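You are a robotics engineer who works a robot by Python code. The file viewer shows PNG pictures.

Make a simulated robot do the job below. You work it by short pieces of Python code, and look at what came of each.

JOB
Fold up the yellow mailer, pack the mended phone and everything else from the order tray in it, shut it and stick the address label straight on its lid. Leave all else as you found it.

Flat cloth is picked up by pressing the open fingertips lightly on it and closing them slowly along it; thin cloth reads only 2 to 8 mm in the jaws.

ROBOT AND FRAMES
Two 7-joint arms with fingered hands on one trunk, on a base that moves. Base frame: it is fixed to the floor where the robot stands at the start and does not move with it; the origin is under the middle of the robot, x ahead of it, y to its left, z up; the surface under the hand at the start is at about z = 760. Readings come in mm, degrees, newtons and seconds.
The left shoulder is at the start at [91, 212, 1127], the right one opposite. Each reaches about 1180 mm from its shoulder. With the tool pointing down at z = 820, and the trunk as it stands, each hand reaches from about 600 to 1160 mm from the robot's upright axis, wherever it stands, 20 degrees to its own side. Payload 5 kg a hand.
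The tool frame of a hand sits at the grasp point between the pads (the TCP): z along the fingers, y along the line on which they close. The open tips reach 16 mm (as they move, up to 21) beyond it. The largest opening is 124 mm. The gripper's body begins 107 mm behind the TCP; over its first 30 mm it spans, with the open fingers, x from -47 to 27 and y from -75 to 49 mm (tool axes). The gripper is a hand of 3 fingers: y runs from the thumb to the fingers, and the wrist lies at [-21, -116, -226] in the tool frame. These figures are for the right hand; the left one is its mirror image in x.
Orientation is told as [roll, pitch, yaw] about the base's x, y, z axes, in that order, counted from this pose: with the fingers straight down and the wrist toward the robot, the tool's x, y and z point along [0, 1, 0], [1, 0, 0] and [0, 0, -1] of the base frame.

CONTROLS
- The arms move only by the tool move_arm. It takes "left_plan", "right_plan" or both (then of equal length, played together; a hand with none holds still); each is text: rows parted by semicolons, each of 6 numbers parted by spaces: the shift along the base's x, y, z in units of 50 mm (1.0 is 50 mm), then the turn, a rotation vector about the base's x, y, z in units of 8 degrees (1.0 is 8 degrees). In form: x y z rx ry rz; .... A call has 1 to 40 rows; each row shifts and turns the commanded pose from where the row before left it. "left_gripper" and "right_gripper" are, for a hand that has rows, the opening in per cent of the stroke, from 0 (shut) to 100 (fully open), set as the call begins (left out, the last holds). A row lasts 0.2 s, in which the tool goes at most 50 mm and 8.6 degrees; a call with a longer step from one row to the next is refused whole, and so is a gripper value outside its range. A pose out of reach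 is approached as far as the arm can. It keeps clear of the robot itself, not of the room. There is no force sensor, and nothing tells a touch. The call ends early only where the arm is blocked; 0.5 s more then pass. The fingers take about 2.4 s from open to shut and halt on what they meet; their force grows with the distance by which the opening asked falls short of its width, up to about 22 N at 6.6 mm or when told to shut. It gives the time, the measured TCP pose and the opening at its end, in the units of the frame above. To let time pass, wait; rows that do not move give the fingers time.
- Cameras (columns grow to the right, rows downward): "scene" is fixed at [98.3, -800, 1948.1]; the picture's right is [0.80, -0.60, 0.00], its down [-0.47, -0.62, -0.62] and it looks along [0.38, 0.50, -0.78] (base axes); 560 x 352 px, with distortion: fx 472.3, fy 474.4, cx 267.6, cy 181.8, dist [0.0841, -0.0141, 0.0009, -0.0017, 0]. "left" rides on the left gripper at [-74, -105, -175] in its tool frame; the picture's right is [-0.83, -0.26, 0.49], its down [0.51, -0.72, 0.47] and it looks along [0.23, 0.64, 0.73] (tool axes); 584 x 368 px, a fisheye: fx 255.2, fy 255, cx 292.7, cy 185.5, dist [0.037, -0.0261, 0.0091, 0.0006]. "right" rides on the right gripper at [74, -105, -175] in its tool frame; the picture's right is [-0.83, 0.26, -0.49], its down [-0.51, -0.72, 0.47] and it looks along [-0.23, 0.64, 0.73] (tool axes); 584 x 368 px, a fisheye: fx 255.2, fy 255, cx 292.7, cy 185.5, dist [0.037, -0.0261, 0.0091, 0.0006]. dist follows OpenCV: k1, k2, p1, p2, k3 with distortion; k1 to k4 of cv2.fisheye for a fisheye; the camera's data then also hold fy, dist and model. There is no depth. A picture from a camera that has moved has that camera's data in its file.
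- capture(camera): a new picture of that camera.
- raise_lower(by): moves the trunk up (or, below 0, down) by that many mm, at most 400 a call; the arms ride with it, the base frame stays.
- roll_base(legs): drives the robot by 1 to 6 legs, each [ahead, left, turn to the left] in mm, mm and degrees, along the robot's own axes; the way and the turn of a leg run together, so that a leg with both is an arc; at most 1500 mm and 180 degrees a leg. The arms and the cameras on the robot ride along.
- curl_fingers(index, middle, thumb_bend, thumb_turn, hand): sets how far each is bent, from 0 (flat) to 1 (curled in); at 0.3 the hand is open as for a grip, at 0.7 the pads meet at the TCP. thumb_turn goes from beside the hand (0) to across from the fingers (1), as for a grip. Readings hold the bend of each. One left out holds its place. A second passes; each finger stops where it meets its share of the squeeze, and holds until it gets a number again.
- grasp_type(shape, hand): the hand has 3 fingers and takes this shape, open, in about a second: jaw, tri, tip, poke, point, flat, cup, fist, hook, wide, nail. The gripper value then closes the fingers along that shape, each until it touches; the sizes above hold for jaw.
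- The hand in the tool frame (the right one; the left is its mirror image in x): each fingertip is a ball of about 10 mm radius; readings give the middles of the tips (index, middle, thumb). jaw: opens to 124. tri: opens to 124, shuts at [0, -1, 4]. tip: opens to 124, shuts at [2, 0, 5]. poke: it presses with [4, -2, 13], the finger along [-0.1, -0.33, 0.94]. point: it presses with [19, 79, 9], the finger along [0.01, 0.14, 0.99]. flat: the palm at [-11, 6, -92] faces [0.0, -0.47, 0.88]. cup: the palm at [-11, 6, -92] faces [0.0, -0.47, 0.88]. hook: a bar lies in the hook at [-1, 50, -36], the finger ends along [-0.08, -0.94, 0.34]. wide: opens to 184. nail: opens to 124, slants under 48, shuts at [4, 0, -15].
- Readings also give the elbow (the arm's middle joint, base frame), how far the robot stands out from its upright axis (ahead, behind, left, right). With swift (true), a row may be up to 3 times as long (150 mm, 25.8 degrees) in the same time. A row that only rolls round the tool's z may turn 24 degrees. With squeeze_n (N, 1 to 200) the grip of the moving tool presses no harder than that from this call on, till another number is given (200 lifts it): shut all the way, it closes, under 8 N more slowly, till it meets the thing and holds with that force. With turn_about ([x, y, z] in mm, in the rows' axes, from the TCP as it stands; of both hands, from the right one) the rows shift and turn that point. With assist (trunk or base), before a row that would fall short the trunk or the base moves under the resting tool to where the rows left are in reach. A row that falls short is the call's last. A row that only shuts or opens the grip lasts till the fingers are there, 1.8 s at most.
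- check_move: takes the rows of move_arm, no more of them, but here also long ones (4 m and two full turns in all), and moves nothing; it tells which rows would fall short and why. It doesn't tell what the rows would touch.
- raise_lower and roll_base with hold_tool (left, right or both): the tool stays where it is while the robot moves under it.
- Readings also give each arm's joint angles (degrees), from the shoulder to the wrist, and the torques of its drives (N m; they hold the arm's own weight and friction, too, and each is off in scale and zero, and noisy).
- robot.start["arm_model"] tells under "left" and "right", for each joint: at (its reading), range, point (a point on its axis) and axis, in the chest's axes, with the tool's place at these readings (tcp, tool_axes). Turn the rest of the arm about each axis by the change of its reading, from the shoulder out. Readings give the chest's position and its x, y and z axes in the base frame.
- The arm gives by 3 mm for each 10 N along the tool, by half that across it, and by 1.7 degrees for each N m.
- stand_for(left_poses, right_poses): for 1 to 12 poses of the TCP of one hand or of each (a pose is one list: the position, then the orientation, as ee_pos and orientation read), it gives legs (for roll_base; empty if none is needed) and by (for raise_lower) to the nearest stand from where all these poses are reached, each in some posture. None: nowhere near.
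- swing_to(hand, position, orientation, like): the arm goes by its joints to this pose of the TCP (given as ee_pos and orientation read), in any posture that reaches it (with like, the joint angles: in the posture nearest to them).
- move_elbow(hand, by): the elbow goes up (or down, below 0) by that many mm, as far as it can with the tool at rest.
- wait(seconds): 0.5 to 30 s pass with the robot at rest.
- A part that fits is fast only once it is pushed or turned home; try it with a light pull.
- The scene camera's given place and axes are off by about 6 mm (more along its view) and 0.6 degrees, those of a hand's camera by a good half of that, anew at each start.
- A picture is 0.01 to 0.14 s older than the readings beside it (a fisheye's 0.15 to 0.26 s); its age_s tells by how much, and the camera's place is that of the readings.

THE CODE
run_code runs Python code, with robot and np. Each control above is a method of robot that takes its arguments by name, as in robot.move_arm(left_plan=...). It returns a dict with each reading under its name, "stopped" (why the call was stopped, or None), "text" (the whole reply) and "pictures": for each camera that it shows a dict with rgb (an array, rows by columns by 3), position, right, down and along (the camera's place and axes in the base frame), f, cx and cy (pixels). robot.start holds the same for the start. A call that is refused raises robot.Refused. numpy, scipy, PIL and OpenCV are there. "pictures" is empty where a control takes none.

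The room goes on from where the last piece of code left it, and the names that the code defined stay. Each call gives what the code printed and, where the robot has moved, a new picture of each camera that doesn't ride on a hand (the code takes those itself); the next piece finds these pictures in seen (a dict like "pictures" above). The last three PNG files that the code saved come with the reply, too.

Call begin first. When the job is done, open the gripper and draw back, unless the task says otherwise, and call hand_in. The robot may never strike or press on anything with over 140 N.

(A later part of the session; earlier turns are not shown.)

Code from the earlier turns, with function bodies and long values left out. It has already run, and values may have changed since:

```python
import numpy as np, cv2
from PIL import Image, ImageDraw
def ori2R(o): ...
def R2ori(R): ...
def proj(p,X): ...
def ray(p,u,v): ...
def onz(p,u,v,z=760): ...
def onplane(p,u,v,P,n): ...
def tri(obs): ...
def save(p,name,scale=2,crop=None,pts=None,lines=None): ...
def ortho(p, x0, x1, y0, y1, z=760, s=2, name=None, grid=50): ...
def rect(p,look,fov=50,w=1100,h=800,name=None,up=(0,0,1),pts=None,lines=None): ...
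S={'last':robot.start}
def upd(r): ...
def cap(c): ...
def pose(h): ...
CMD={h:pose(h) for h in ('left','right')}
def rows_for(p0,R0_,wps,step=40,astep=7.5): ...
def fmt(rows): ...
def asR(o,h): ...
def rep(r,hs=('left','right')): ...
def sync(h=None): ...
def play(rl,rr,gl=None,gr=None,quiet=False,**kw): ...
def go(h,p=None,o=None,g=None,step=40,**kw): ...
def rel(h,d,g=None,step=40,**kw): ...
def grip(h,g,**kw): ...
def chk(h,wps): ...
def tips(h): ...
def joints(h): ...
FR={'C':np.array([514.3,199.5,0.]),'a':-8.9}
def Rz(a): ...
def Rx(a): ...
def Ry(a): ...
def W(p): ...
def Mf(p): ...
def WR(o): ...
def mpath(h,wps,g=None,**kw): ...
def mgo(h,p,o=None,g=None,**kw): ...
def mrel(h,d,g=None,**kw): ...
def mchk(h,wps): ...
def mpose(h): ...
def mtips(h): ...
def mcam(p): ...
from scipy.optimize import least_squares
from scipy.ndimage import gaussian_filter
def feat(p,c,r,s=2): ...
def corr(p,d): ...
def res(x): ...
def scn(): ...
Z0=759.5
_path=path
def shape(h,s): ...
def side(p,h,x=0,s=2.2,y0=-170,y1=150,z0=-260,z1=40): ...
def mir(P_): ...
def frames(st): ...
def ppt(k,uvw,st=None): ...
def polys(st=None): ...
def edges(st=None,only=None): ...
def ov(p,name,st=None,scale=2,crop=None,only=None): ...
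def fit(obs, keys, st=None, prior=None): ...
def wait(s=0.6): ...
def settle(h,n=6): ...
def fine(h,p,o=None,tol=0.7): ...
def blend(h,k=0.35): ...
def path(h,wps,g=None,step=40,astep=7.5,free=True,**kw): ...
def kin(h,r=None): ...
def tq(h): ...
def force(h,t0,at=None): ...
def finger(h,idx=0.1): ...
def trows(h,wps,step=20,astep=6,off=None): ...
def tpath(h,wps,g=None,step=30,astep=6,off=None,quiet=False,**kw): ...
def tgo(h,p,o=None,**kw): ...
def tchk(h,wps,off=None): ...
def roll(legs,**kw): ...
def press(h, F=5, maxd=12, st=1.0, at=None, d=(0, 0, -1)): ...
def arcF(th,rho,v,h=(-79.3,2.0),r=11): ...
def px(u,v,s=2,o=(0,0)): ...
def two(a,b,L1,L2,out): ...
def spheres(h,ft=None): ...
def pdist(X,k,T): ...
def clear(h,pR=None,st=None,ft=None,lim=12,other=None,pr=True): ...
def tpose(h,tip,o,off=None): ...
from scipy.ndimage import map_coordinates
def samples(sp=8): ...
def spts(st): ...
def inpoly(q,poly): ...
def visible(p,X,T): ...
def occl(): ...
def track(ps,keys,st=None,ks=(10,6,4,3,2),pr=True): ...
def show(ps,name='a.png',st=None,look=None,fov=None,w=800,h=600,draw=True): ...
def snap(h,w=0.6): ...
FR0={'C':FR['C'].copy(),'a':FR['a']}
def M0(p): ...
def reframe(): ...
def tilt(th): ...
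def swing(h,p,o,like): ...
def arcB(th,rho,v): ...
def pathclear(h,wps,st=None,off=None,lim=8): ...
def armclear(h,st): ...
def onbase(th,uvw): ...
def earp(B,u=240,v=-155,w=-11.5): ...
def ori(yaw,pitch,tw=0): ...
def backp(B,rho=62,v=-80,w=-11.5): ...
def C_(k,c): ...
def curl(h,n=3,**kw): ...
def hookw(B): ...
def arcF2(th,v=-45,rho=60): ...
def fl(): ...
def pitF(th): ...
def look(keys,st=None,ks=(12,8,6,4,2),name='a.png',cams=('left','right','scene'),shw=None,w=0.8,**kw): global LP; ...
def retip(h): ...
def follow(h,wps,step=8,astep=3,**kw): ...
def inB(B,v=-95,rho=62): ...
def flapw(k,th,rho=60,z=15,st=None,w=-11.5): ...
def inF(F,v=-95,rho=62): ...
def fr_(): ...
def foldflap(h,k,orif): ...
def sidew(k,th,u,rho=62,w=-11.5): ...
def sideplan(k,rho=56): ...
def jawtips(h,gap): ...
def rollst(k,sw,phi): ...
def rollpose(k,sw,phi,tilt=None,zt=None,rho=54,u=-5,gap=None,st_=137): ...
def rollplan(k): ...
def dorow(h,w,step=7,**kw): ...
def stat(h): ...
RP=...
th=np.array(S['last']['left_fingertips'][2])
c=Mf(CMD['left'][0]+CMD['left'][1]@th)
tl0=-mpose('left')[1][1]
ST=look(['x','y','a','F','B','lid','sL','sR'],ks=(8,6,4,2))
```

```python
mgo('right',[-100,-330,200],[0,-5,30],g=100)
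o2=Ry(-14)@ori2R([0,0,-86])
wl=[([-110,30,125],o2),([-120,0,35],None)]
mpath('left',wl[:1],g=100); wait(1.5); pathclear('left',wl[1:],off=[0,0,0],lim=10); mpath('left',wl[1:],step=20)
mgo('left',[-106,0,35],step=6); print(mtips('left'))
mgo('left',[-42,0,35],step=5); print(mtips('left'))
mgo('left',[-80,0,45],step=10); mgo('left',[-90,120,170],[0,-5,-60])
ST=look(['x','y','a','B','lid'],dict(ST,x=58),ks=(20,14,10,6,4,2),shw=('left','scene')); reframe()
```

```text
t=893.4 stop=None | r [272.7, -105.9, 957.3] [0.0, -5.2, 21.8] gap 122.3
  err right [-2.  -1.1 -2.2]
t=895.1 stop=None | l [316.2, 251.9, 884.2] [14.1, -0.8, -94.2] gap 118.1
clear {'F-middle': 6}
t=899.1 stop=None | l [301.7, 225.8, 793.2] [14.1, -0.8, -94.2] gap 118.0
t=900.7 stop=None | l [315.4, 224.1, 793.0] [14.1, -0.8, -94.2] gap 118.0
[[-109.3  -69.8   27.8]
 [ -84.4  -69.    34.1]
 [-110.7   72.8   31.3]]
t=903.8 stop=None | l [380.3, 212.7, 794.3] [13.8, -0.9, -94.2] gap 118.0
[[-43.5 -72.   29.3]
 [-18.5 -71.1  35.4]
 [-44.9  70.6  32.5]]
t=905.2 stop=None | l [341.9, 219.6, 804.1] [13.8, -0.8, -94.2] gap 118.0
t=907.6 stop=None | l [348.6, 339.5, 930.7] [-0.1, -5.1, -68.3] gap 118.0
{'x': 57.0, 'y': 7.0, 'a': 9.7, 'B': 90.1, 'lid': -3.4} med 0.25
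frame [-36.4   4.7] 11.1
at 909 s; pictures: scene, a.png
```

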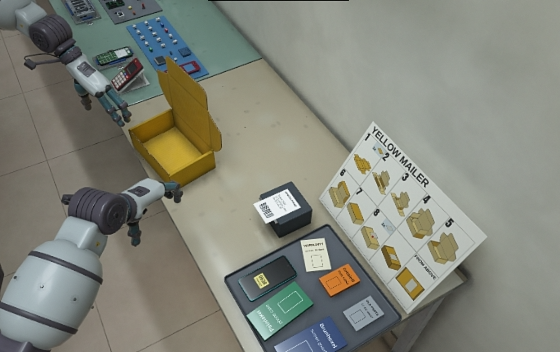

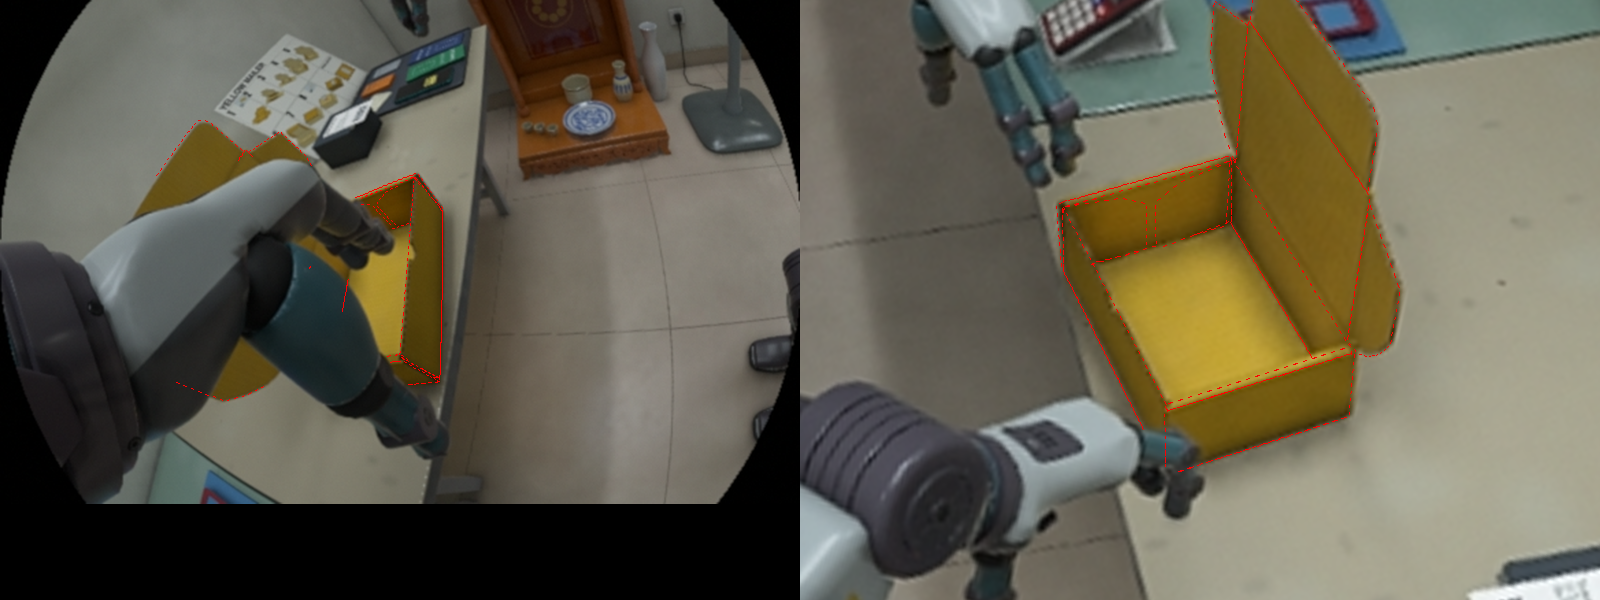

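```python
BOX=dict(C=FR['C'].copy(),a=FR['a'])
def W0(p): return np.asarray(p,float)@Rz(FR0['a']).T+FR0['C']+[0,0,Z0]
def WR0(o):
    o=np.asarray(o,float); return Rz(FR0['a'])@(o if o.ndim==2 else ori2R(o))
def go0(h,p,o=None,**kw): return go(h,W0(p),None if o is None else WR0(o),**kw)
def cam0(p):
    q=dict(p); q['position']=M0(p['position'])
    for k in ('right','down','along'): q[k]=np.asarray(p[k])@Rz(FR0['a'])
    return q
go0('left',[-120,330,230],[0,-5,-20])
roll([[50,-200,0]]); joints('right'); print(M0([*S['last']['robot x, y, heading'][:2],760]))
TV=[]
for p_,o_ in [([-20,-720,190],[0,0,0]),([110,-700,150],[0,5,-5]),([0,-600,150],[0,0,60]),([-70,-690,90],[0,0,10])]:
    if chk('right',[(W0(p_),WR0(o_))]).startswith('every'):
        go0('right',p_,o_); TV.append(snap('right'))
ims=[np.array(ortho(cam0(p),-140,300,-860,-420,z=5,s=1.6,grid=50)) for p in TV]
Image.fromarray(np.vstack([np.hstack(ims[:2]),np.hstack(ims[2:])])).save('a.png'); save(TV[-1],'b.png');
```

```text
t=911.5 stop=None | l [366.5, 372.0, 939.9] [-0.4, -5.1, -62.3] gap 118.0
  err left [ -82.4 -169.3  -49.6]
None [-313.6, 117.4, -8.7] (array([-93.1, -35.6, 180.4]), array([ -0.4,  -5.2, -63.8])) (array([-198.8, -511. ,  197.4]), array([ 0. , -5.2, 20.5]))
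right [88.2, 76.8, -43.7, 121.4, 81.3, -61.9, 11.5] elbow [-206.5, -579.4, 1069.3]
[-8.02050346e+02 -2.14416339e+02  5.00000000e-01]
every row is in reach
right fingertips at the last pose, as now bent (base frame): [[447.0, -512.0, 946.0], [443.0, -537.0, 945.0], [304.0, -497.0, 948.0]]
t=917.5 stop=None | r [375.5, -510.2, 950.8] [-0.1, 0.1, -9.7] gap 122.3
every row is in reach
right fingertips at the last pose, as now bent (base frame): [[576.0, -520.0, 900.0], [571.0, -544.0, 899.0], [436.0, -493.0, 914.0]]
t=920.2 stop=None | r [507.4, -511.0, 909.6] [0.0, 5.1, -14.4] gap 122.3
every row is in reach
right fingertips at the last pose, as now bent (base frame): [[452.0, -335.0, 906.0], [471.0, -349.0, 905.0], [368.0, -451.0, 908.0]]
t=923.8 stop=None | r [412.8, -394.2, 909.9] [0.0, -0.1, 50.4] gap 122.3
every row is in reach
right fingertips at the last pose, as now bent (base frame): [[401.0, -463.0, 846.0], [402.0, -487.0, 845.0], [258.0, -474.0, 848.0]]
t=926.4 stop=None | r [331.6, -472.0, 852.0] [0.1, -0.2, 0.3] gap 122.3
  err right [1.8 1.  2.5]
at 927 s; pictures: scene, a.png, b.png
```

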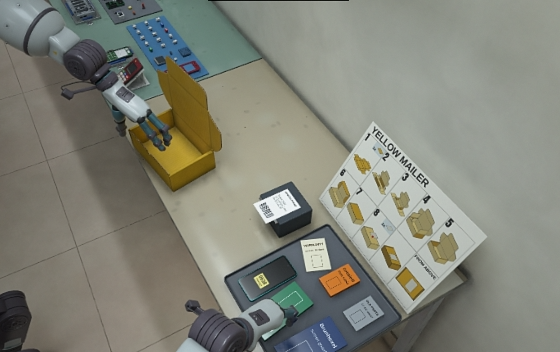

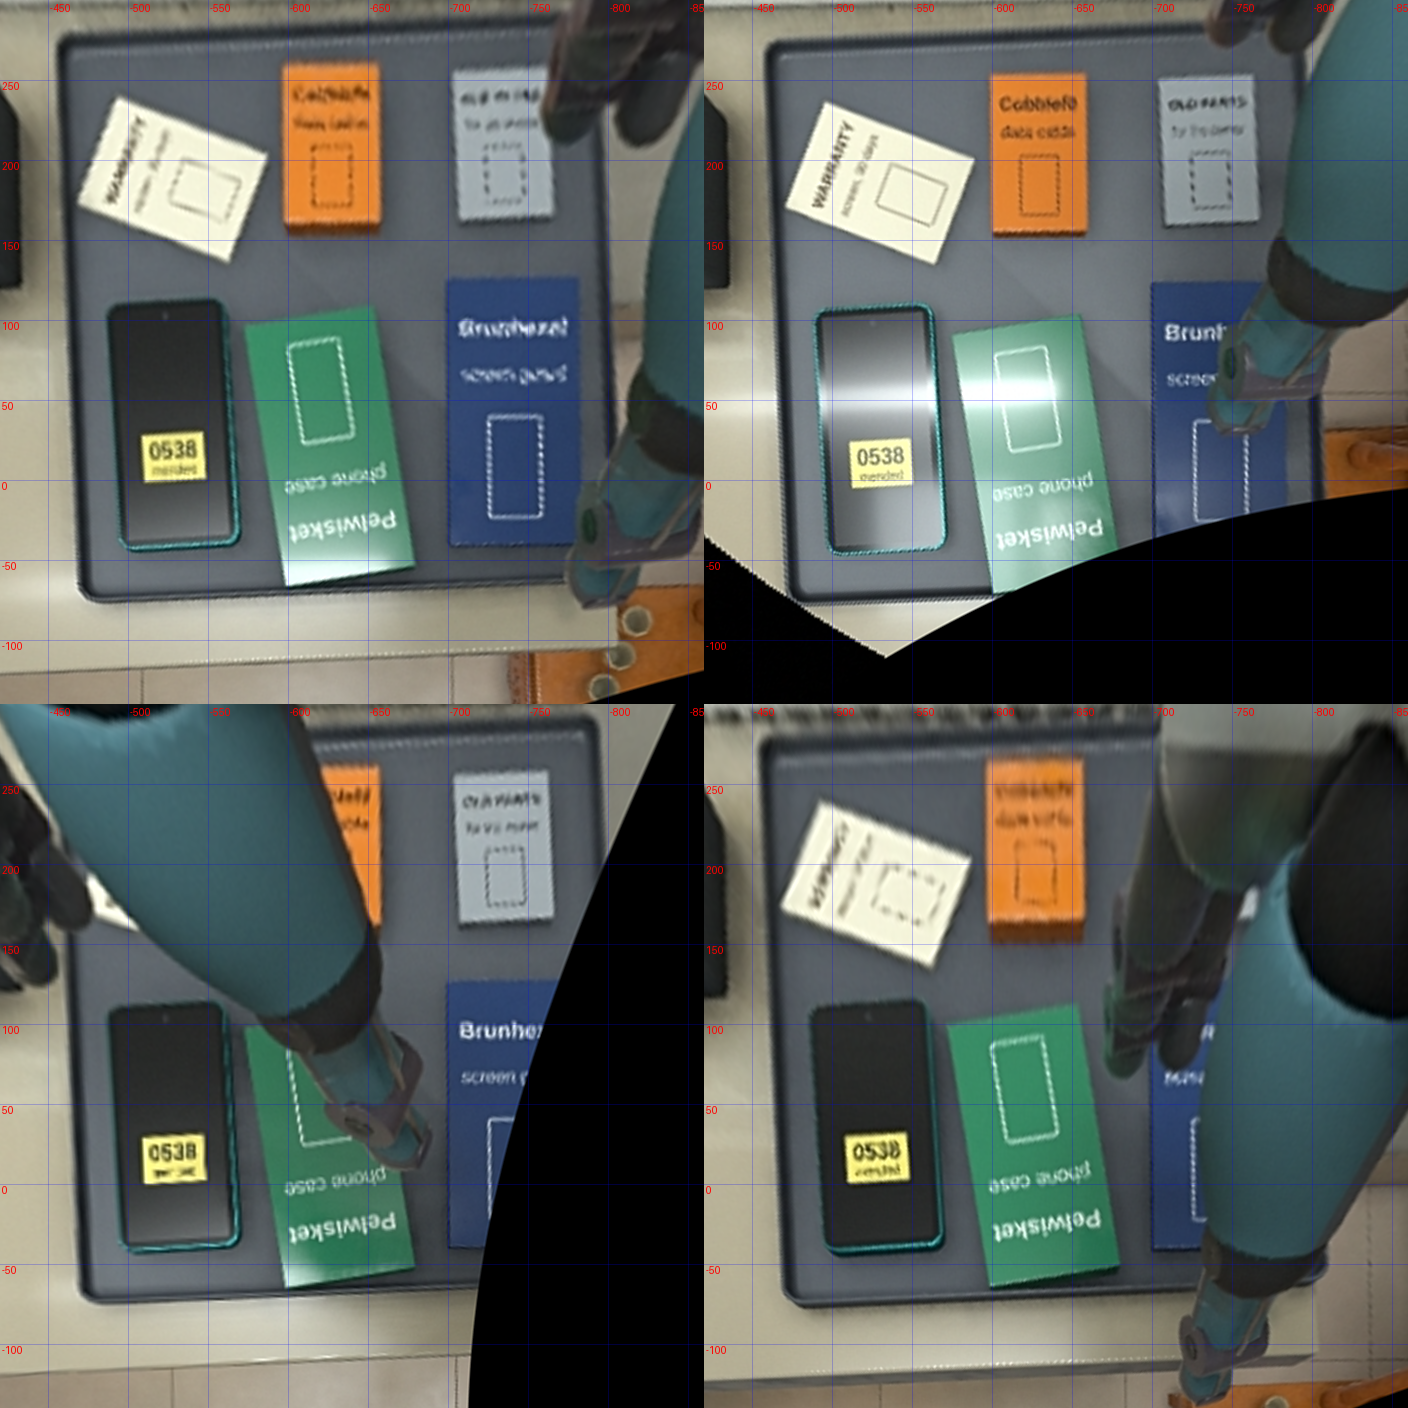

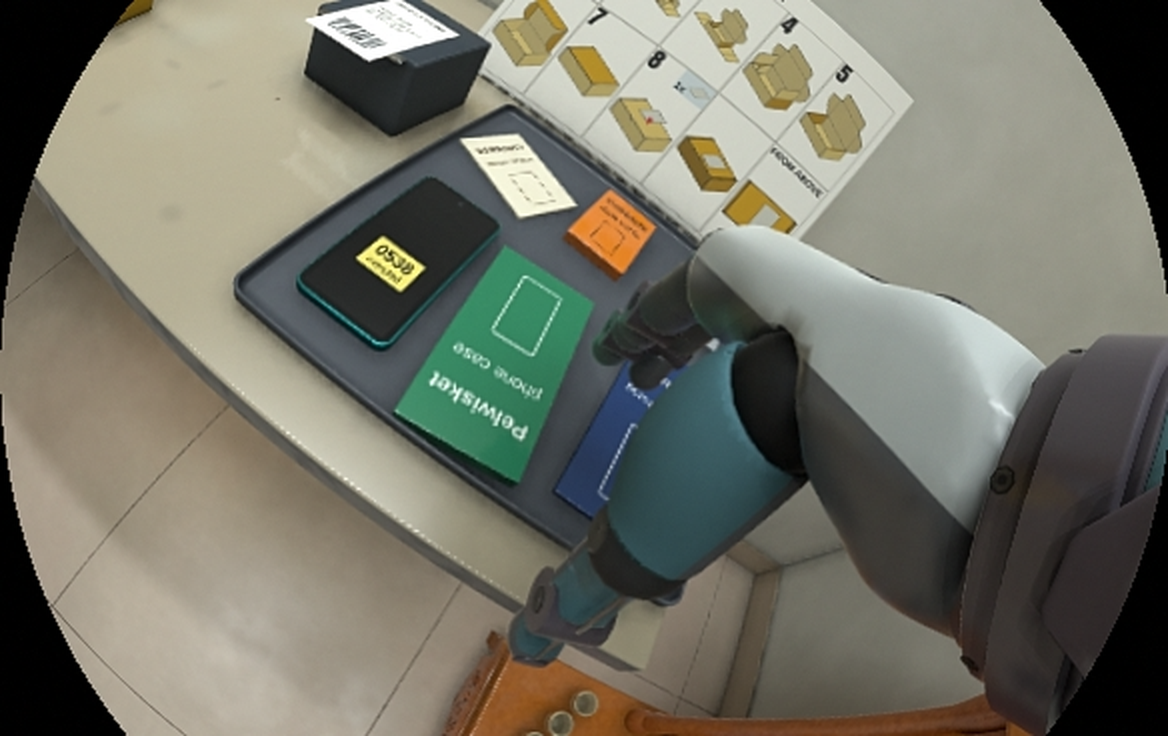

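```python
def path(h,wps,g=None,step=40,astep=7.5,free=True,**kw):
    r=_path(h,wps,g,step,astep,**kw); e=np.linalg.norm(pose(h)[0]-CMD[h][0])
    if e>14 or r['stopped']:
        sync(h); raise RuntimeError('%s fell short by %.0f: %s'%(h,e,[l for l in r['text'].split('\n') if 'short' in l or 'stop' in l]))
    if free: blend(h)
    return r
REG={'phone':(-5,35,-552,-505),'case':(-45,10,-670,-595),'guard':(55,110,-778,-703),'warr':(160,220,-560,-490),'cable':(170,245,-650,-603),'old':(170,245,-758,-710),'traycorner':(-80,-50,-495,-465)}
for k,(a,b,c,d) in REG.items():
    sc=[]
    for z in np.arange(-2,28,0.5):
        I=[np.array(ortho(cam0(p),a,b,c,d,z=z,s=1.5,grid=0).convert('L')).astype(float) for p in TV]
        I=[gaussian_filter(i,1.2)-gaussian_filter(i,6) for i in I]; I=[(i-i.mean())/(i.std()+1e-6) for i in I]
        sc.append([(I[i]*I[j]).mean() for i,j in ((0,1),(0,2),(0,3),(1,2),(1,3),(2,3))])
    sc=np.array(sc); print(k,[(float(np.arange(-2,28,.5)[i]),round(float(sc[i,j]),2)) for j,i in enumerate(sc.argmax(0)) if sc[i,j]>0.7])
```

```text
phone [(9.5, 0.85), (9.5, 0.98), (16.5, 0.88), (12.0, 0.75), (7.0, 0.96)]
case [(16.5, 0.75), (13.5, 0.75), (13.0, 0.94), (19.0, 0.83), (9.5, 0.96)]
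guard [(13.0, 0.71)]
warr [(14.0, 0.71), (4.5, 0.88)]
cable [(21.5, 0.83), (12.5, 0.77)]
old [(17.5, 0.72), (7.0, 0.73), (14.5, 0.87)]
traycorner [(2.5, 0.88), (4.0, 0.91), (1.0, 0.81)]
at 927 s; pictures: none, as the robot has not moved
```

```python
def safe0(h,wps,**kw):
    ok=chk(h,[(W0(p),WR0(o)) for p,o in wps]).startswith('every')
    if ok: path(h,[(W0(p),WR0(o)) for p,o in wps],**kw)
    return ok
joints('left')
safe0('left',[([-170,150,230],[0,-5,-40]),([-170,280,250],[0,-5,-10])])
grip('right',0,quiet=True)
TV2=[]
for p_,o_ in [([-60,-760,60],[0,-30,0]),([80,-760,55],[0,-20,5]),([120,-640,50],[0,-15,30]),([60,-600,60],[0,-15,75])]:
    if safe0('right',[(p_,o_)]): TV2.append(snap('right')); print(M0(TV2[-1]['position']))
ims=[np.array(save(p,'c.png',1.5)) for p in TV2]
while len(ims)<4: ims.append(ims[0]*0)
Image.fromarray(np.vstack([np.hstack(ims[:2]),np.hstack(ims[2:])])).save('c.png')
```

```text
left [168.9, 51.3, -143.4, 118.4, -66.9, 23.0, 172.9] elbow [103.3, 629.8, 1329.7]
left hand would fall short: row 2 (row 2: joint 1, 7 at its end (1 is at the shoulder); short by 128.0 mm and 29.0 degrees; another posture of the arm reaches the last pose; with assist the robot looks for a place from which the rows are in reach)
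left fingertips at the last pose, as now bent (base frame): [[454.0, 470.0, 1011.0], [464.0, 492.0, 1010.0], [323.0, 525.0, 1001.0]]
every row is in reach
right fingertips at the last pose, as now bent (base frame): [[337.0, -537.0, 817.0], [333.0, -561.0, 818.0], [321.0, -543.0, 811.0]]
t=935.4 stop=None | r [326.3, -542.5, 817.3] [-0.1, -29.8, -9.3] gap 0.0
  err right [-1.8  1.2 -2.2]
[-242.07383545 -686.92807874  157.00334864]
every row is in reach
right fingertips at the last pose, as now bent (base frame): [[473.0, -560.0, 812.0], [468.0, -584.0, 813.0], [461.0, -568.0, 811.0]]
t=937.8 stop=None | r [467.7, -564.0, 814.3] [-0.2, -20.2, -4.6] gap 0.0
  err right [ 1.5  2.8 -0.2]
[ -85.78109446 -699.54826261  183.64788254]
every row is in reach
right fingertips at the last pose, as now bent (base frame): [[528.0, -447.0, 806.0], [533.0, -471.0, 807.0], [520.0, -459.0, 806.0]]
t=940.5 stop=None | r [525.6, -457.0, 809.4] [0.0, -15.2, 20.1] gap 0.0
[ -45.52253143 -652.93325059  191.54875679]
every row is in reach
right fingertips at the last pose, as now bent (base frame): [[468.0, -398.0, 816.0], [488.0, -411.0, 817.0], [471.0, -412.0, 816.0]]
t=943.7 stop=None | r [474.6, -406.0, 819.3] [0.0, -14.6, 65.8] gap 0.0
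[ -47.09597359 -727.15641998  202.070509  ]
at 944 s; pictures: scene, c.png
```

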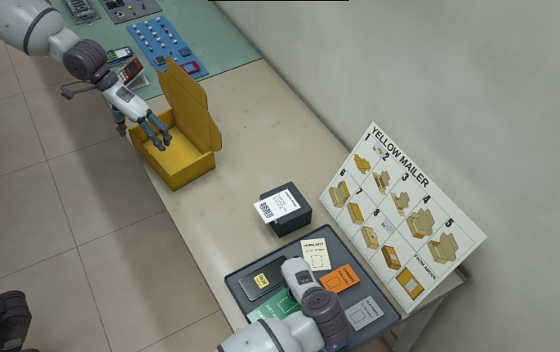

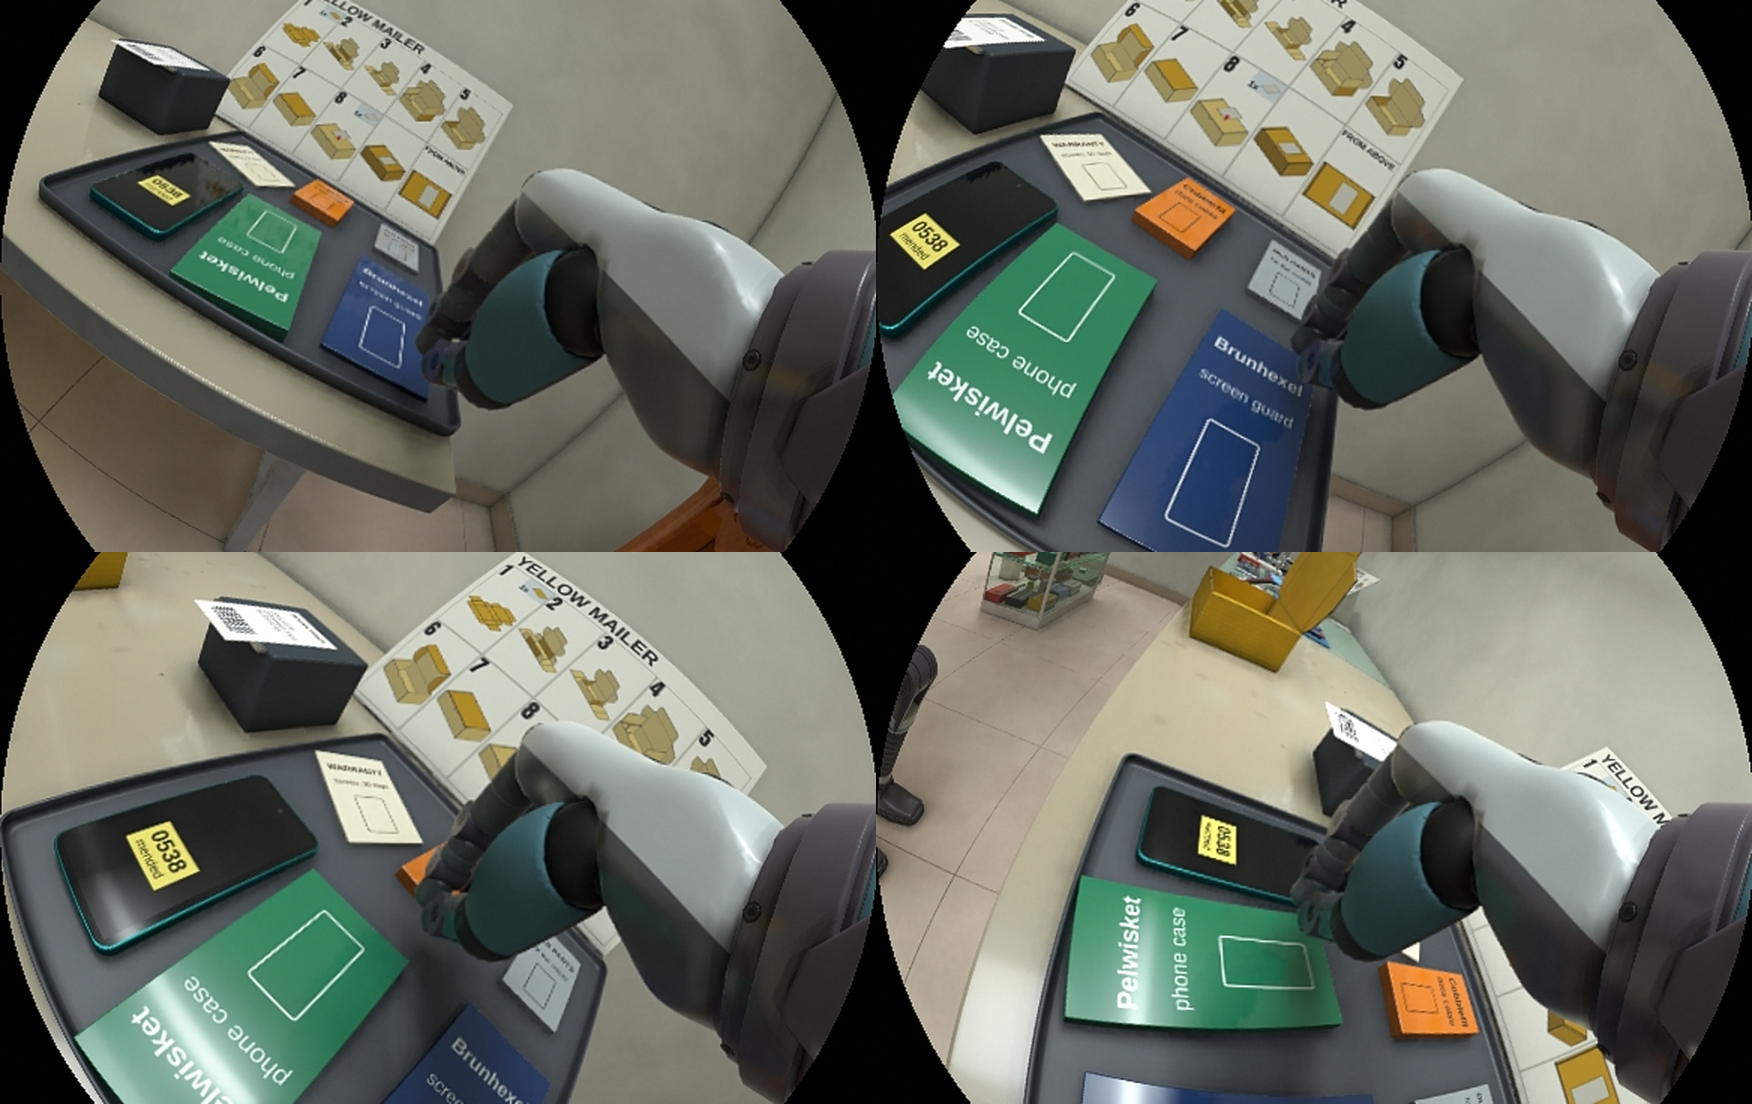

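```python
IT={'phone':[34,-528,3.2,152,73,12],'case':[19,-625,8.3,162,80,14],'guard':[42,-740,0.7,164,81,7],'warr':[187,-528,69.5,99,69,5],'cable':[204,-627,1,98,59,17],'old':[206,-735,2,92,58,9]}
def itpts(x,n=9):
    u,v,a,L,Wd,z=x; P_=[];D=[]
    for s in np.linspace(-.36,.36,n):
        for sg in (1,-1):
            P_+=[(s*L,sg*Wd/2,z),(sg*L/2,s*Wd,z)]; D+=[(1,0,0),(0,1,0)]
    return np.array(P_)@Rz(a).T+[u,v,0],np.array(D,float)@Rz(a).T
def handocc(p,X):
    o=p['position']; d=X-o; L=np.linalg.norm(d,axis=1); e=d/L[:,None]; V=np.ones(len(X),bool)
    for C,r in p['occ']:
        s=np.clip((C-o)@e.T,0,L[None]); dist=np.linalg.norm(C[:,None]-o-s[...,None]*e[None],axis=2); ok=np.linalg.norm(C-o,axis=1)>r+12
        V&=~((dist<r[:,None]+5)&ok[:,None]).any(0)
    uv=proj(p,X); V&=(uv[:,1]>4)&(uv[:,1]<p['rgb'].shape[0]-5)&(uv[:,0]>4)&(uv[:,0]<p['rgb'].shape[1]-5)
    if p['model']=='fisheye': V&=np.hypot(uv[:,0]-p['cx'],uv[:,1]-p['cy'])<283
    return V
def fititems(views,IT,ks=(4,3,2,1.5),fixdim=False):
    names=list(IT); x0=np.r_[np.ravel([IT[k] for k in names]),np.zeros(6*len(views))]; x=x0.copy(); n=6*len(names)
    G=[[gaussian_filter(np.log(p['rgb'][...,c].astype(np.float32)+15),0.6) for c in range(3)] for p in views]
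    for kk in ks:
        PD=[itpts(x[6*i:6*i+6]) for i in range(len(names))]; X=W0(np.vstack([a for a,b in PD])); D=np.vstack([b for a,b in PD])@Rz(FR0['a']).T; ob=[]
        for j,(p0,g) in enumerate(zip(views,G)):
            p=corr(p0,x[n+6*j:n+6*j+6]); V=np.where(handocc(p,X))[0]
            uv=proj(p,X[V]); t=proj(p,X[V]+D[V])-uv; t/=np.linalg.norm(t,axis=1)[:,None]+1e-9; nn=t[:,::-1]*[1,-1]
            s=np.arange(-kk,kk+.01,.2); Q=uv[:,None]+s[None,:,None]*nn[:,None]; sc=0
            for c in g:
                f=lambda e,a:map_coordinates(c,np.moveaxis((Q+e*nn[:,None]+a*t[:,None])[...,::-1],-1,0),order=1,mode='nearest')
                sc=sc+(sum(f(.6,a)-f(-.6,a) for a in (-1.5,0,1.5))/3)**2
            sc=np.sqrt(sc); jj=(sc*np.exp(-.5*(s/kk/1.5)**2)).argmax(1); w=np.clip(sc[np.arange(len(V)),jj]/0.25,0,1)*(jj>0)*(jj<len(s)-1)
            ob.append((V,uv+s[jj][:,None]*nn,nn,w))
        pw=np.r_[np.tile([.02,.02,.02,3,3,3] if fixdim else [.02]*6,len(names)),np.tile([1.2,1.2,1.2,6,6,6],len(views))]
        def f(x):
            X=W0(np.vstack([itpts(x[6*i:6*i+6])[0] for i in range(len(names))]))
            return np.r_[np.concatenate([((proj(corr(p,x[n+6*j:n+6*j+6]),X[V])-m)*nn).sum(1)*w for j,(p,(V,m,nn,w)) in enumerate(zip(views,ob))]),(x-x0)*pw*0.5]
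        so=least_squares(f,x,loss='cauchy',f_scale=max(.5,kk/4),max_nfev=10); x=so.x
    out={k:x[6*i:6*i+6].round(1).tolist() for i,k in enumerate(names)}
    print(out,'med',np.median(abs(so.fun)).round(2)); return out,[corr(p,x[n+6*j:n+6*j+6]) for j,p in enumerate(views)]
IT,TVc=fititems(TV+TV2,IT)
def itlines(x,z=None):
    u,v,a,L,Wd,zz=x; c=W0(np.array([(L/2,Wd/2,0),(L/2,-Wd/2,0),(-L/2,-Wd/2,0),(-L/2,Wd/2,0)])@Rz(a).T+[u,v,zz if z is None else z]); return [(c[i-1],c[i]) for i in range(4)]
rect(TVc[5],W0([150,-620,5]),fov=62,w=1400,h=800,name='a.png',lines=sum([itlines(v) for v in IT.values()],[]))
rect(TVc[4],W0([20,-630,5]),fov=70,w=1400,h=800,name='b.png');
```

```text
{'phone': [32.1, -530.4, 3.5, 150.6, 72.7, 9.8], 'case': [17.0, -627.0, 9.2, 160.0, 79.8, 13.6], 'guard': [41.8, -741.3, 1.0, 165.1, 83.1, 6.6], 'warr': [186.7, -528.6, 69.3, 101.3, 71.4, 4.8], 'cable': [201.5, -628.1, 0.5, 97.0, 58.9, 13.0], 'old': [206.1, -734.1, 2.6, 91.4, 58.8, 8.3]} med 0.11
at 944 s; pictures: a.png, b.png
```

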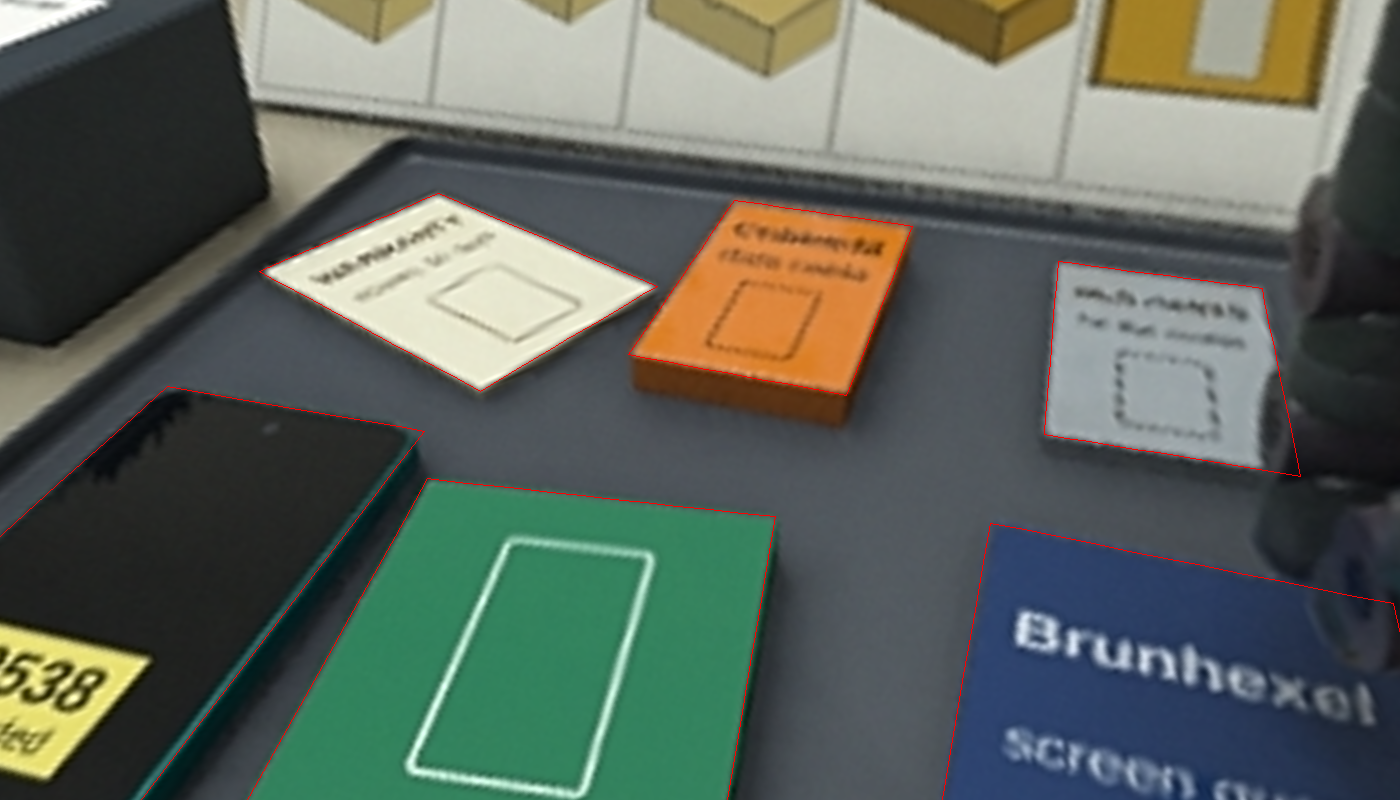

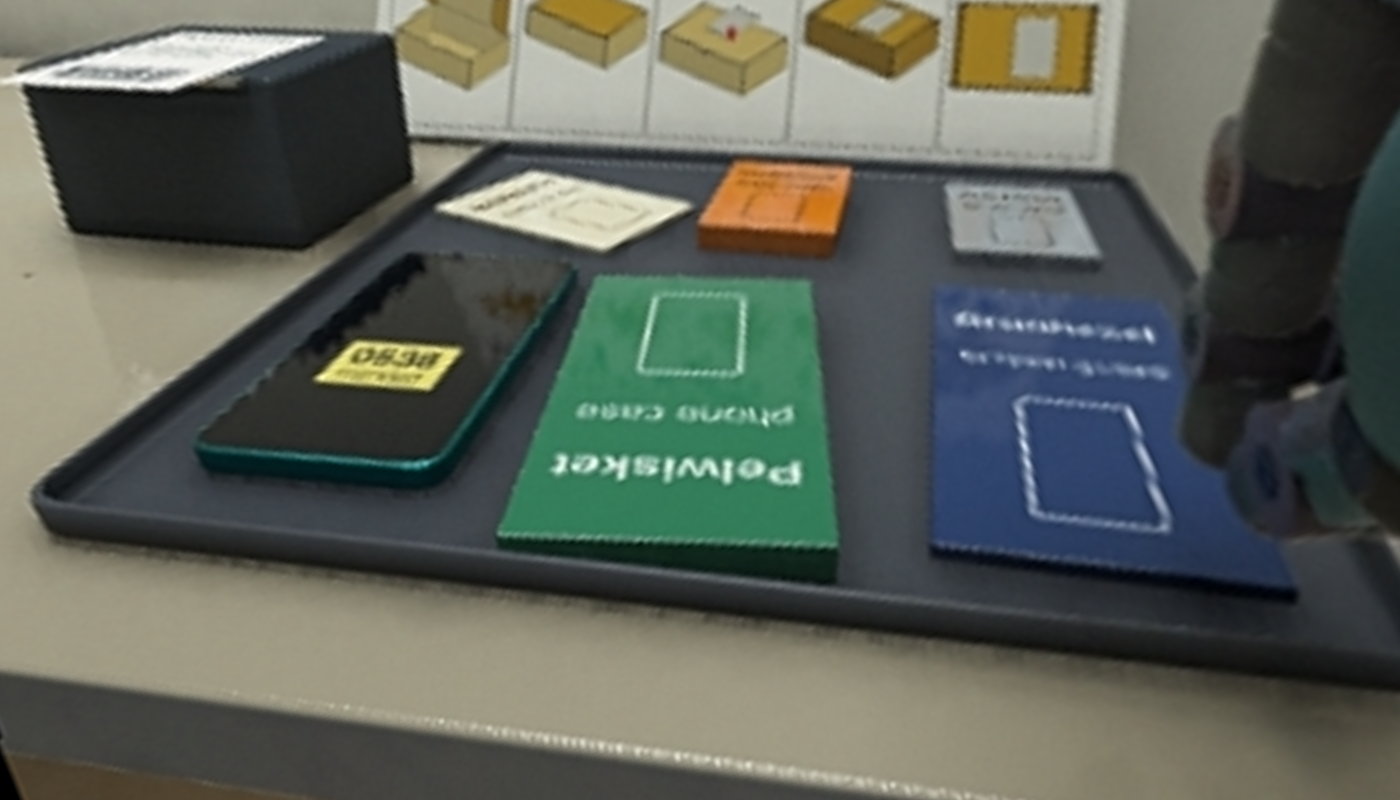

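```python
go0('right',[20,-640,130],[0,0,90],g=75)
safe0('left',[([-170,120,260],[0,-5,-45])])
def swing0(h,p,o,like):
    r=upd(robot.swing_to(hand=h,position=list(map(float,W0(p))),orientation=list(map(float,R2ori(WR0(o)))),like=like)); wait(0.8); sync(h); print(r['stopped'],M0(pose(h)[0]).round()); joints(h)
swing0('left',[-230,230,290],[0,-15,-10],[70,44,0,117,47,-90,18])
ST=look(['x','y','a','B','lid'],ks=(8,6,4,2),shw=('left','scene')); reframe()
print(S['last']['right_fingertips'],S['last']['right_finger_gap']); joints('right')
```

```text
t=947.6 stop=None | r [425.8, -440.7, 891.2] [0.2, 0.0, 80.7] gap 93.1
every row is in reach
left fingertips at the last pose, as now bent (base frame): [[398.0, 281.0, 1021.0], [419.0, 294.0, 1020.0], [323.0, 402.0, 1011.0]]
t=949.7 stop=None | l [364.1, 344.4, 1020.2] [0.2, -4.9, -54.5] gap 118.0
None [-230.  231.  290.]
left [99.6, 104.1, -53.1, 132.0, 81.8, -47.6, 27.5] elbow [-191.5, 792.0, 1183.0]
{'x': 0.8, 'y': 1.5, 'a': 0.2, 'B': 88.4, 'lid': -0.6} med 0.1
frame [-35.8   6.3] 11.3
[[7.7, 56.2, 5.1], [-15.8, 56.3, 5.1], [-0.7, -56.2, 4.0]] 93.0
right [105.2, 51.6, -56.5, 63.3, 107.9, -94.5, -77.7] elbow [-6.1, -502.0, 1043.3]
at 957 s; pictures: scene, a.png
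```

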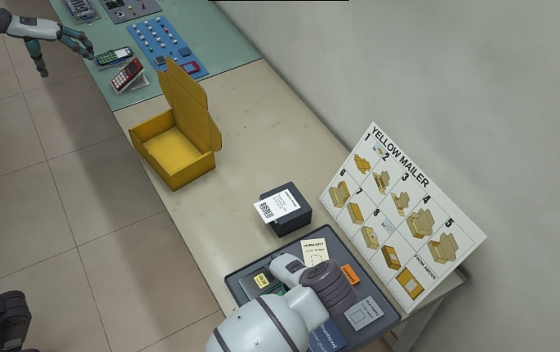

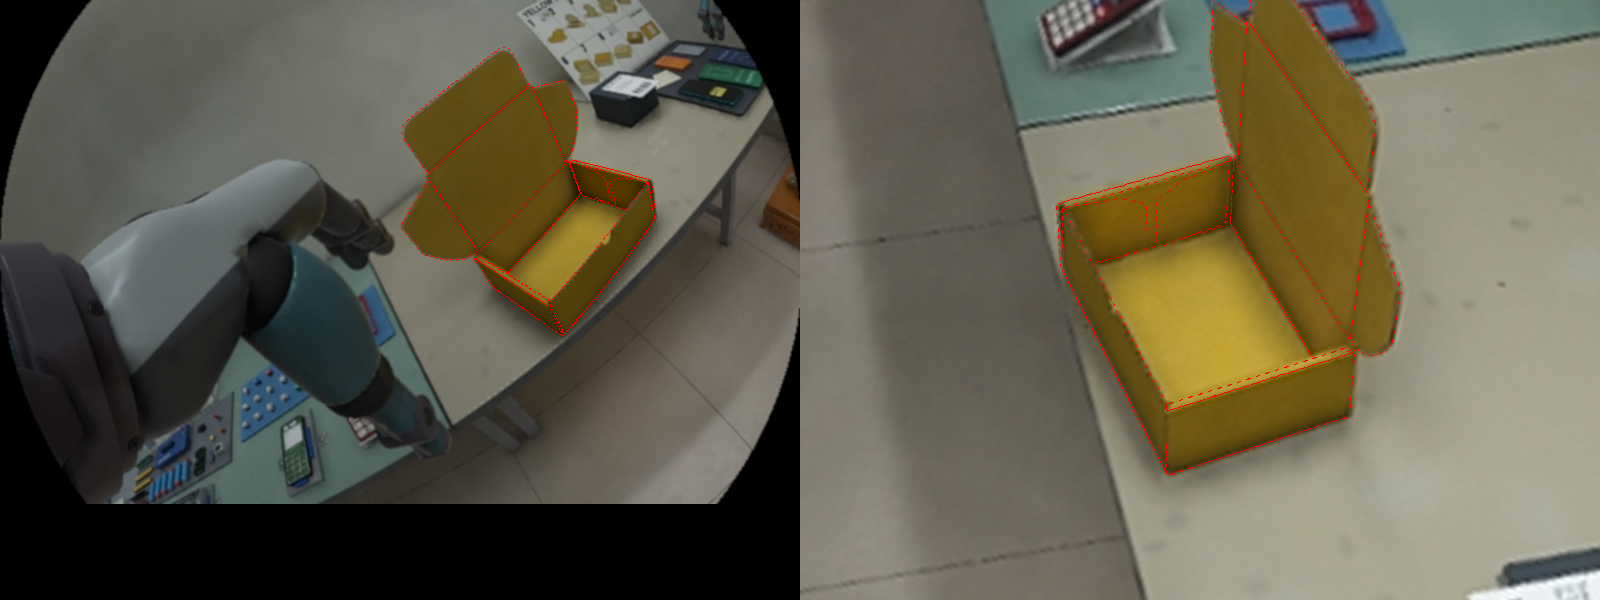

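```python
def tips0(h): return M0(tips(h)).round(1)
def itframe(k): x=IT[k]; return np.array([x[0],x[1],0.]),Rz(x[2])
def hover(k,gap,du=0,dv=0,z=None,yaw=90,h='right',tilt=0):
    c,R=itframe(k); z=IT[k][5]+30 if z is None else z
    p=c+R@[du,dv,0]+[0,0,z]; o=R@ori2R([0,tilt,yaw]); return p,o
def rel0(h,d,**kw): return rel(h,Rz(FR0['a'])@np.asarray(d,float),**kw)
def initem(k,h='right'):
    c,R=itframe(k); return ((M0(tips(h))-c)@R).round(1).tolist()
p_,o_=hover('case',85,du=-7,dv=-3,z=36)
mchk('right',[(Mf(W0(p_)),Rz(-FR['a'])@WR0(o_)),(Mf(W0(p_+[0,0,130])),None),([-60,-200,170],[0,0,30]),([-3,0,150],[0,0,0]),([-3,0,20],None)])
go0('right',p_+[0,0,30],o_,g=85/1.24); go0('right',p_,step=10); wait(1); print(initem('case'),S['last']['right_finger_gap'])
q=snap('right'); rect(q,W0([10,-600,10]),fov=50,w=1100,h=750,name='a.png',lines=itlines(IT['case'])+itlines(IT['phone']));
```

```text
every row is in reach
right fingertips at the last pose, as now bent (base frame): [[530.0, 217.0, 774.0], [531.0, 193.0, 774.0], [418.0, 206.0, 775.0]]
t=959.4 stop=None | r [418.5, -429.3, 821.9] [-0.1, -0.1, 89.8] gap 84.4
  err right [-0.5 -1.1 -3.6]
t=960.4 stop=None | r [417.9, -427.9, 795.1] [0.0, -0.1, 89.8] gap 84.3
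[[-16.2, 49.8, 30.8], [7.8, 49.3, 31.4], [-7.7, -55.4, 33.0]] 84.3
at 962 s; pictures: scene, a.png
```

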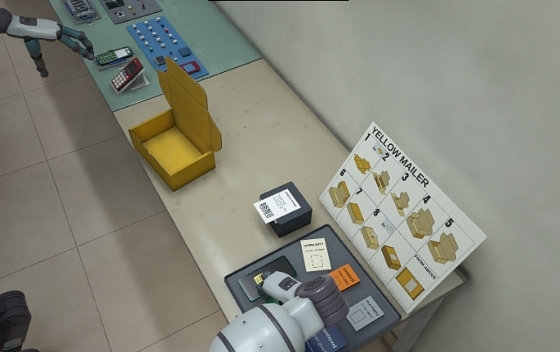

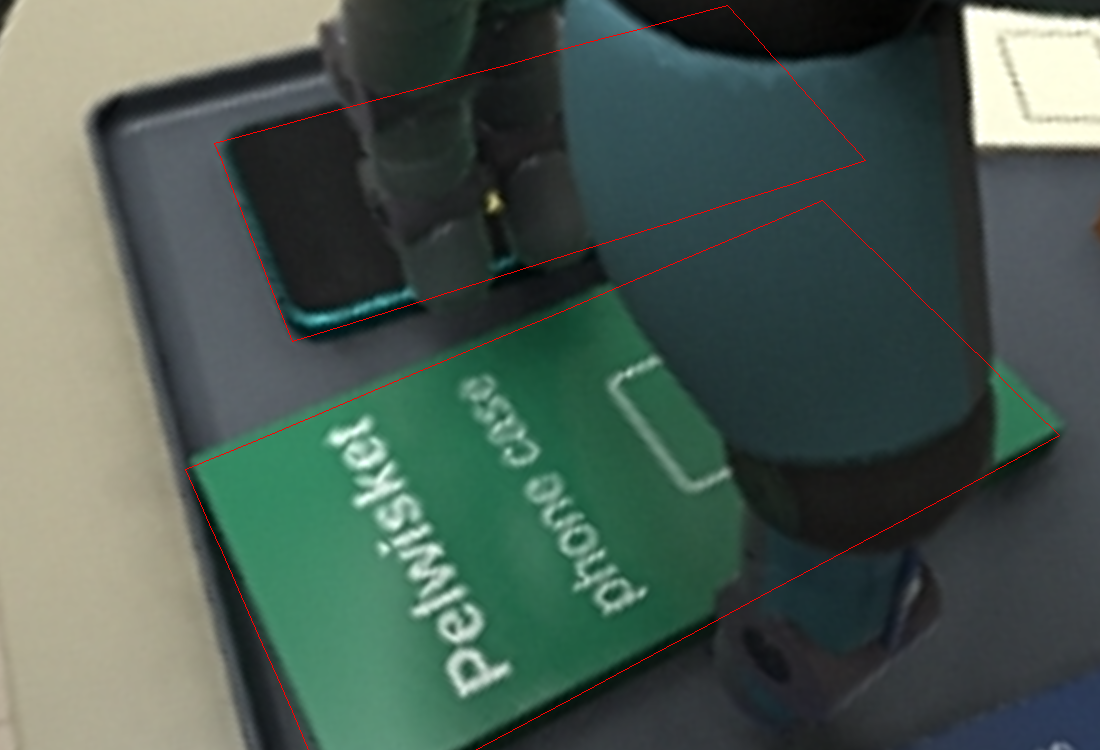

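```python
def down(h,F=3,maxd=25,st=1.0,zmin=10,verbose=True):
    rel0(h,[0,0,-st],free=False,quiet=True); t0=tq(h); rel0(h,[0,0,-st],free=False,quiet=True); t0=(t0+tq(h))/2; log=[]
    for i in range(int(maxd/st)):
        rel0(h,[0,0,-st],free=False,quiet=True); f=force(h,t0,pose(h)[0]); z=M0(CMD[h][0])[2]; log.append((round(float(z),1),float(f[2])))
        if f[2]>F or z<zmin: break
    if verbose: print('down',log[-7:],'tips z',tips0(h)[:,2])
    S['t0'+h]=t0; return f
rel0('right',[0,0.8,0],quiet=True)
down('right',3.5,st=1.2); print(initem('case'))
```

```text
down [(23.5, -0.4), (22.3, -0.1), (21.1, 0.4), (19.9, 0.9), (18.7, 2.0), (17.5, 2.8), (16.3, 4.0)] tips z [14.7 16.3 15.5]
[[-15.3, 50.7, 14.7], [9.2, 49.8, 16.3], [-8.2, -54.6, 15.5]]
at 973 s; pictures: scene
```

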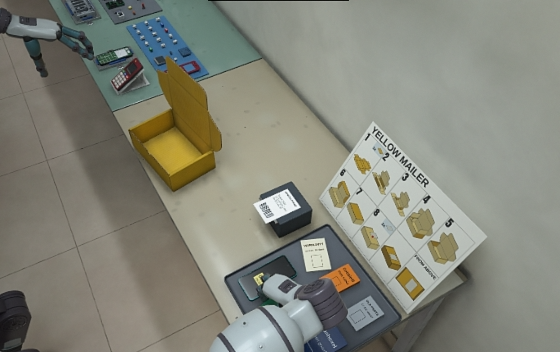

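```python
rel0('right',[0,1.5,2.5],free=False,quiet=True)
grip('right',0,squeeze_n=10,quiet=True); wait(1); print(S['last']['right_finger_gap'],initem('case'),S['last']['right_fingertips'])
rel0('right',[0,0,30],step=6,free=False); wait(0.5); print(S['last']['right_finger_gap'],initem('case'))
q=snap('right'); show([q,snap('scene',0)],look=Mf(pose('right')[0]),fov=150,draw=False)
```

```text
74.2 [[-16.3, 48.1, 17.4], [8.7, 48.1, 17.6], [-6.8, -47.8, 18.3]] [[9.1, 47.3, 4.8], [-15.9, 47.3, 4.6], [-0.4, -48.6, 3.7]]
t=979.5 stop=None | r [420.0, -425.4, 809.4] [-0.1, -0.2, 89.8] gap 74.2
74.2 [[-15.9, 44.9, 44.5], [9.7, 47.1, 45.6], [-5.6, -48.8, 46.1]]
at 981 s; pictures: scene, a.png
```

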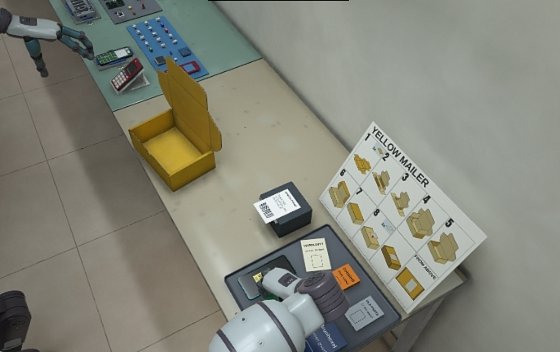

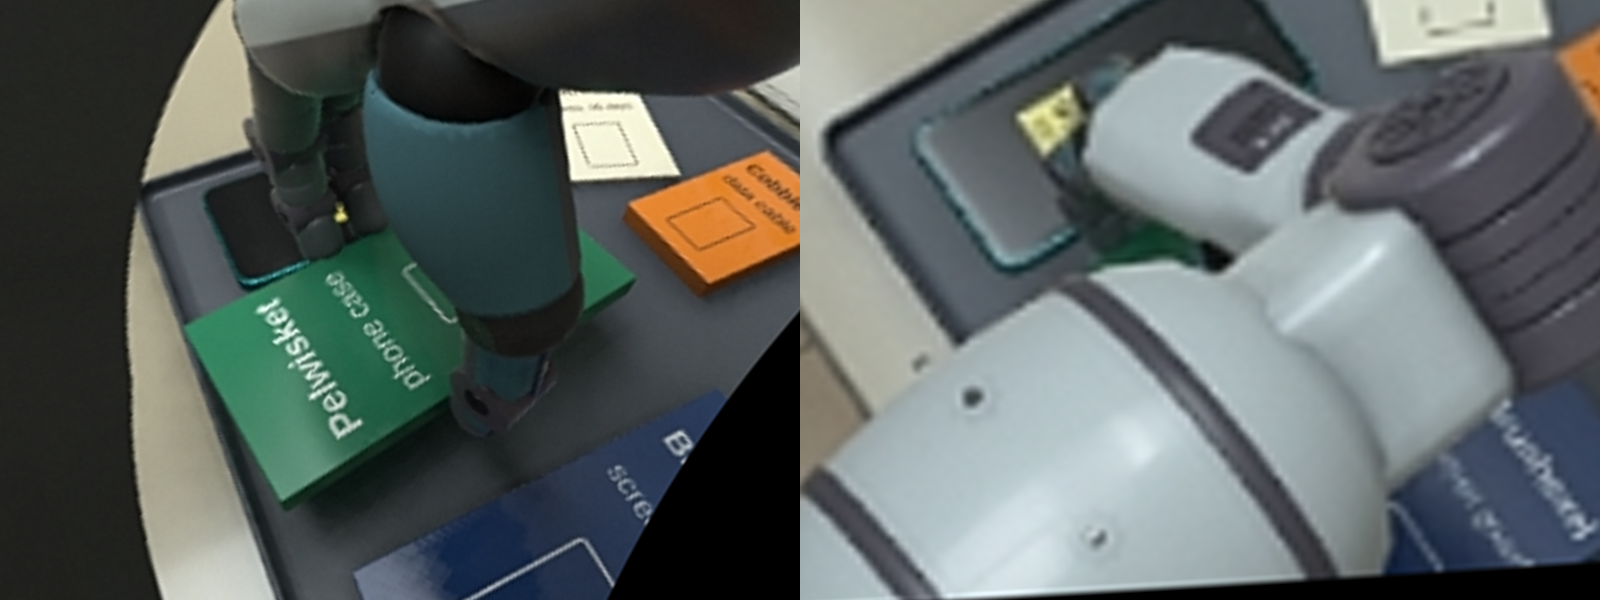

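```python
def carry(u,v,z=135,yaw=0,step=18):
    c=M0(CMD['right'][0]); go0('right',[c[0],c[1],120],step=12,quiet=True)
    wps=[(Mf(W0([-30,-380,140])),[0,0,45]),([-40,-130,z+5],[0,0,yaw+10]),([u,v,z],[0,0,yaw])]
    if mchk('right',wps).startswith('every'): mpath('right',wps,step=step,astep=4)
    print('gap',S['last']['right_finger_gap'])
carry(-4,7)
mgo('right',[-4,7,70],step=10)
q=snap('right'); show([q,snap('left',0)],look=[0,0,50],fov=150,draw=False); clear('right',(W([-4,7,21]),WR([0,0,0])),lim=10)
```

```text
every row is in reach
right fingertips at the last pose, as now bent (base frame): [[520.0, 225.0, 890.0], [521.0, 200.0, 890.0], [426.0, 214.0, 891.0]]
t=992.4 stop=None | r [475.8, 216.1, 895.0] [0.3, -0.2, 1.6] gap 74.0
gap 74.0
t=994.3 stop=None | r [473.5, 214.4, 829.5] [0.3, -0.1, 1.6] gap 74.0
{'base-middle': 4, 'base-thumb': 4, 'base-index': 3, 'F-thumb': 6, 'table-middle': 5, 'table-thumb': 5, 'table-index': 4}
at 995 s; pictures: scene, a.png
```

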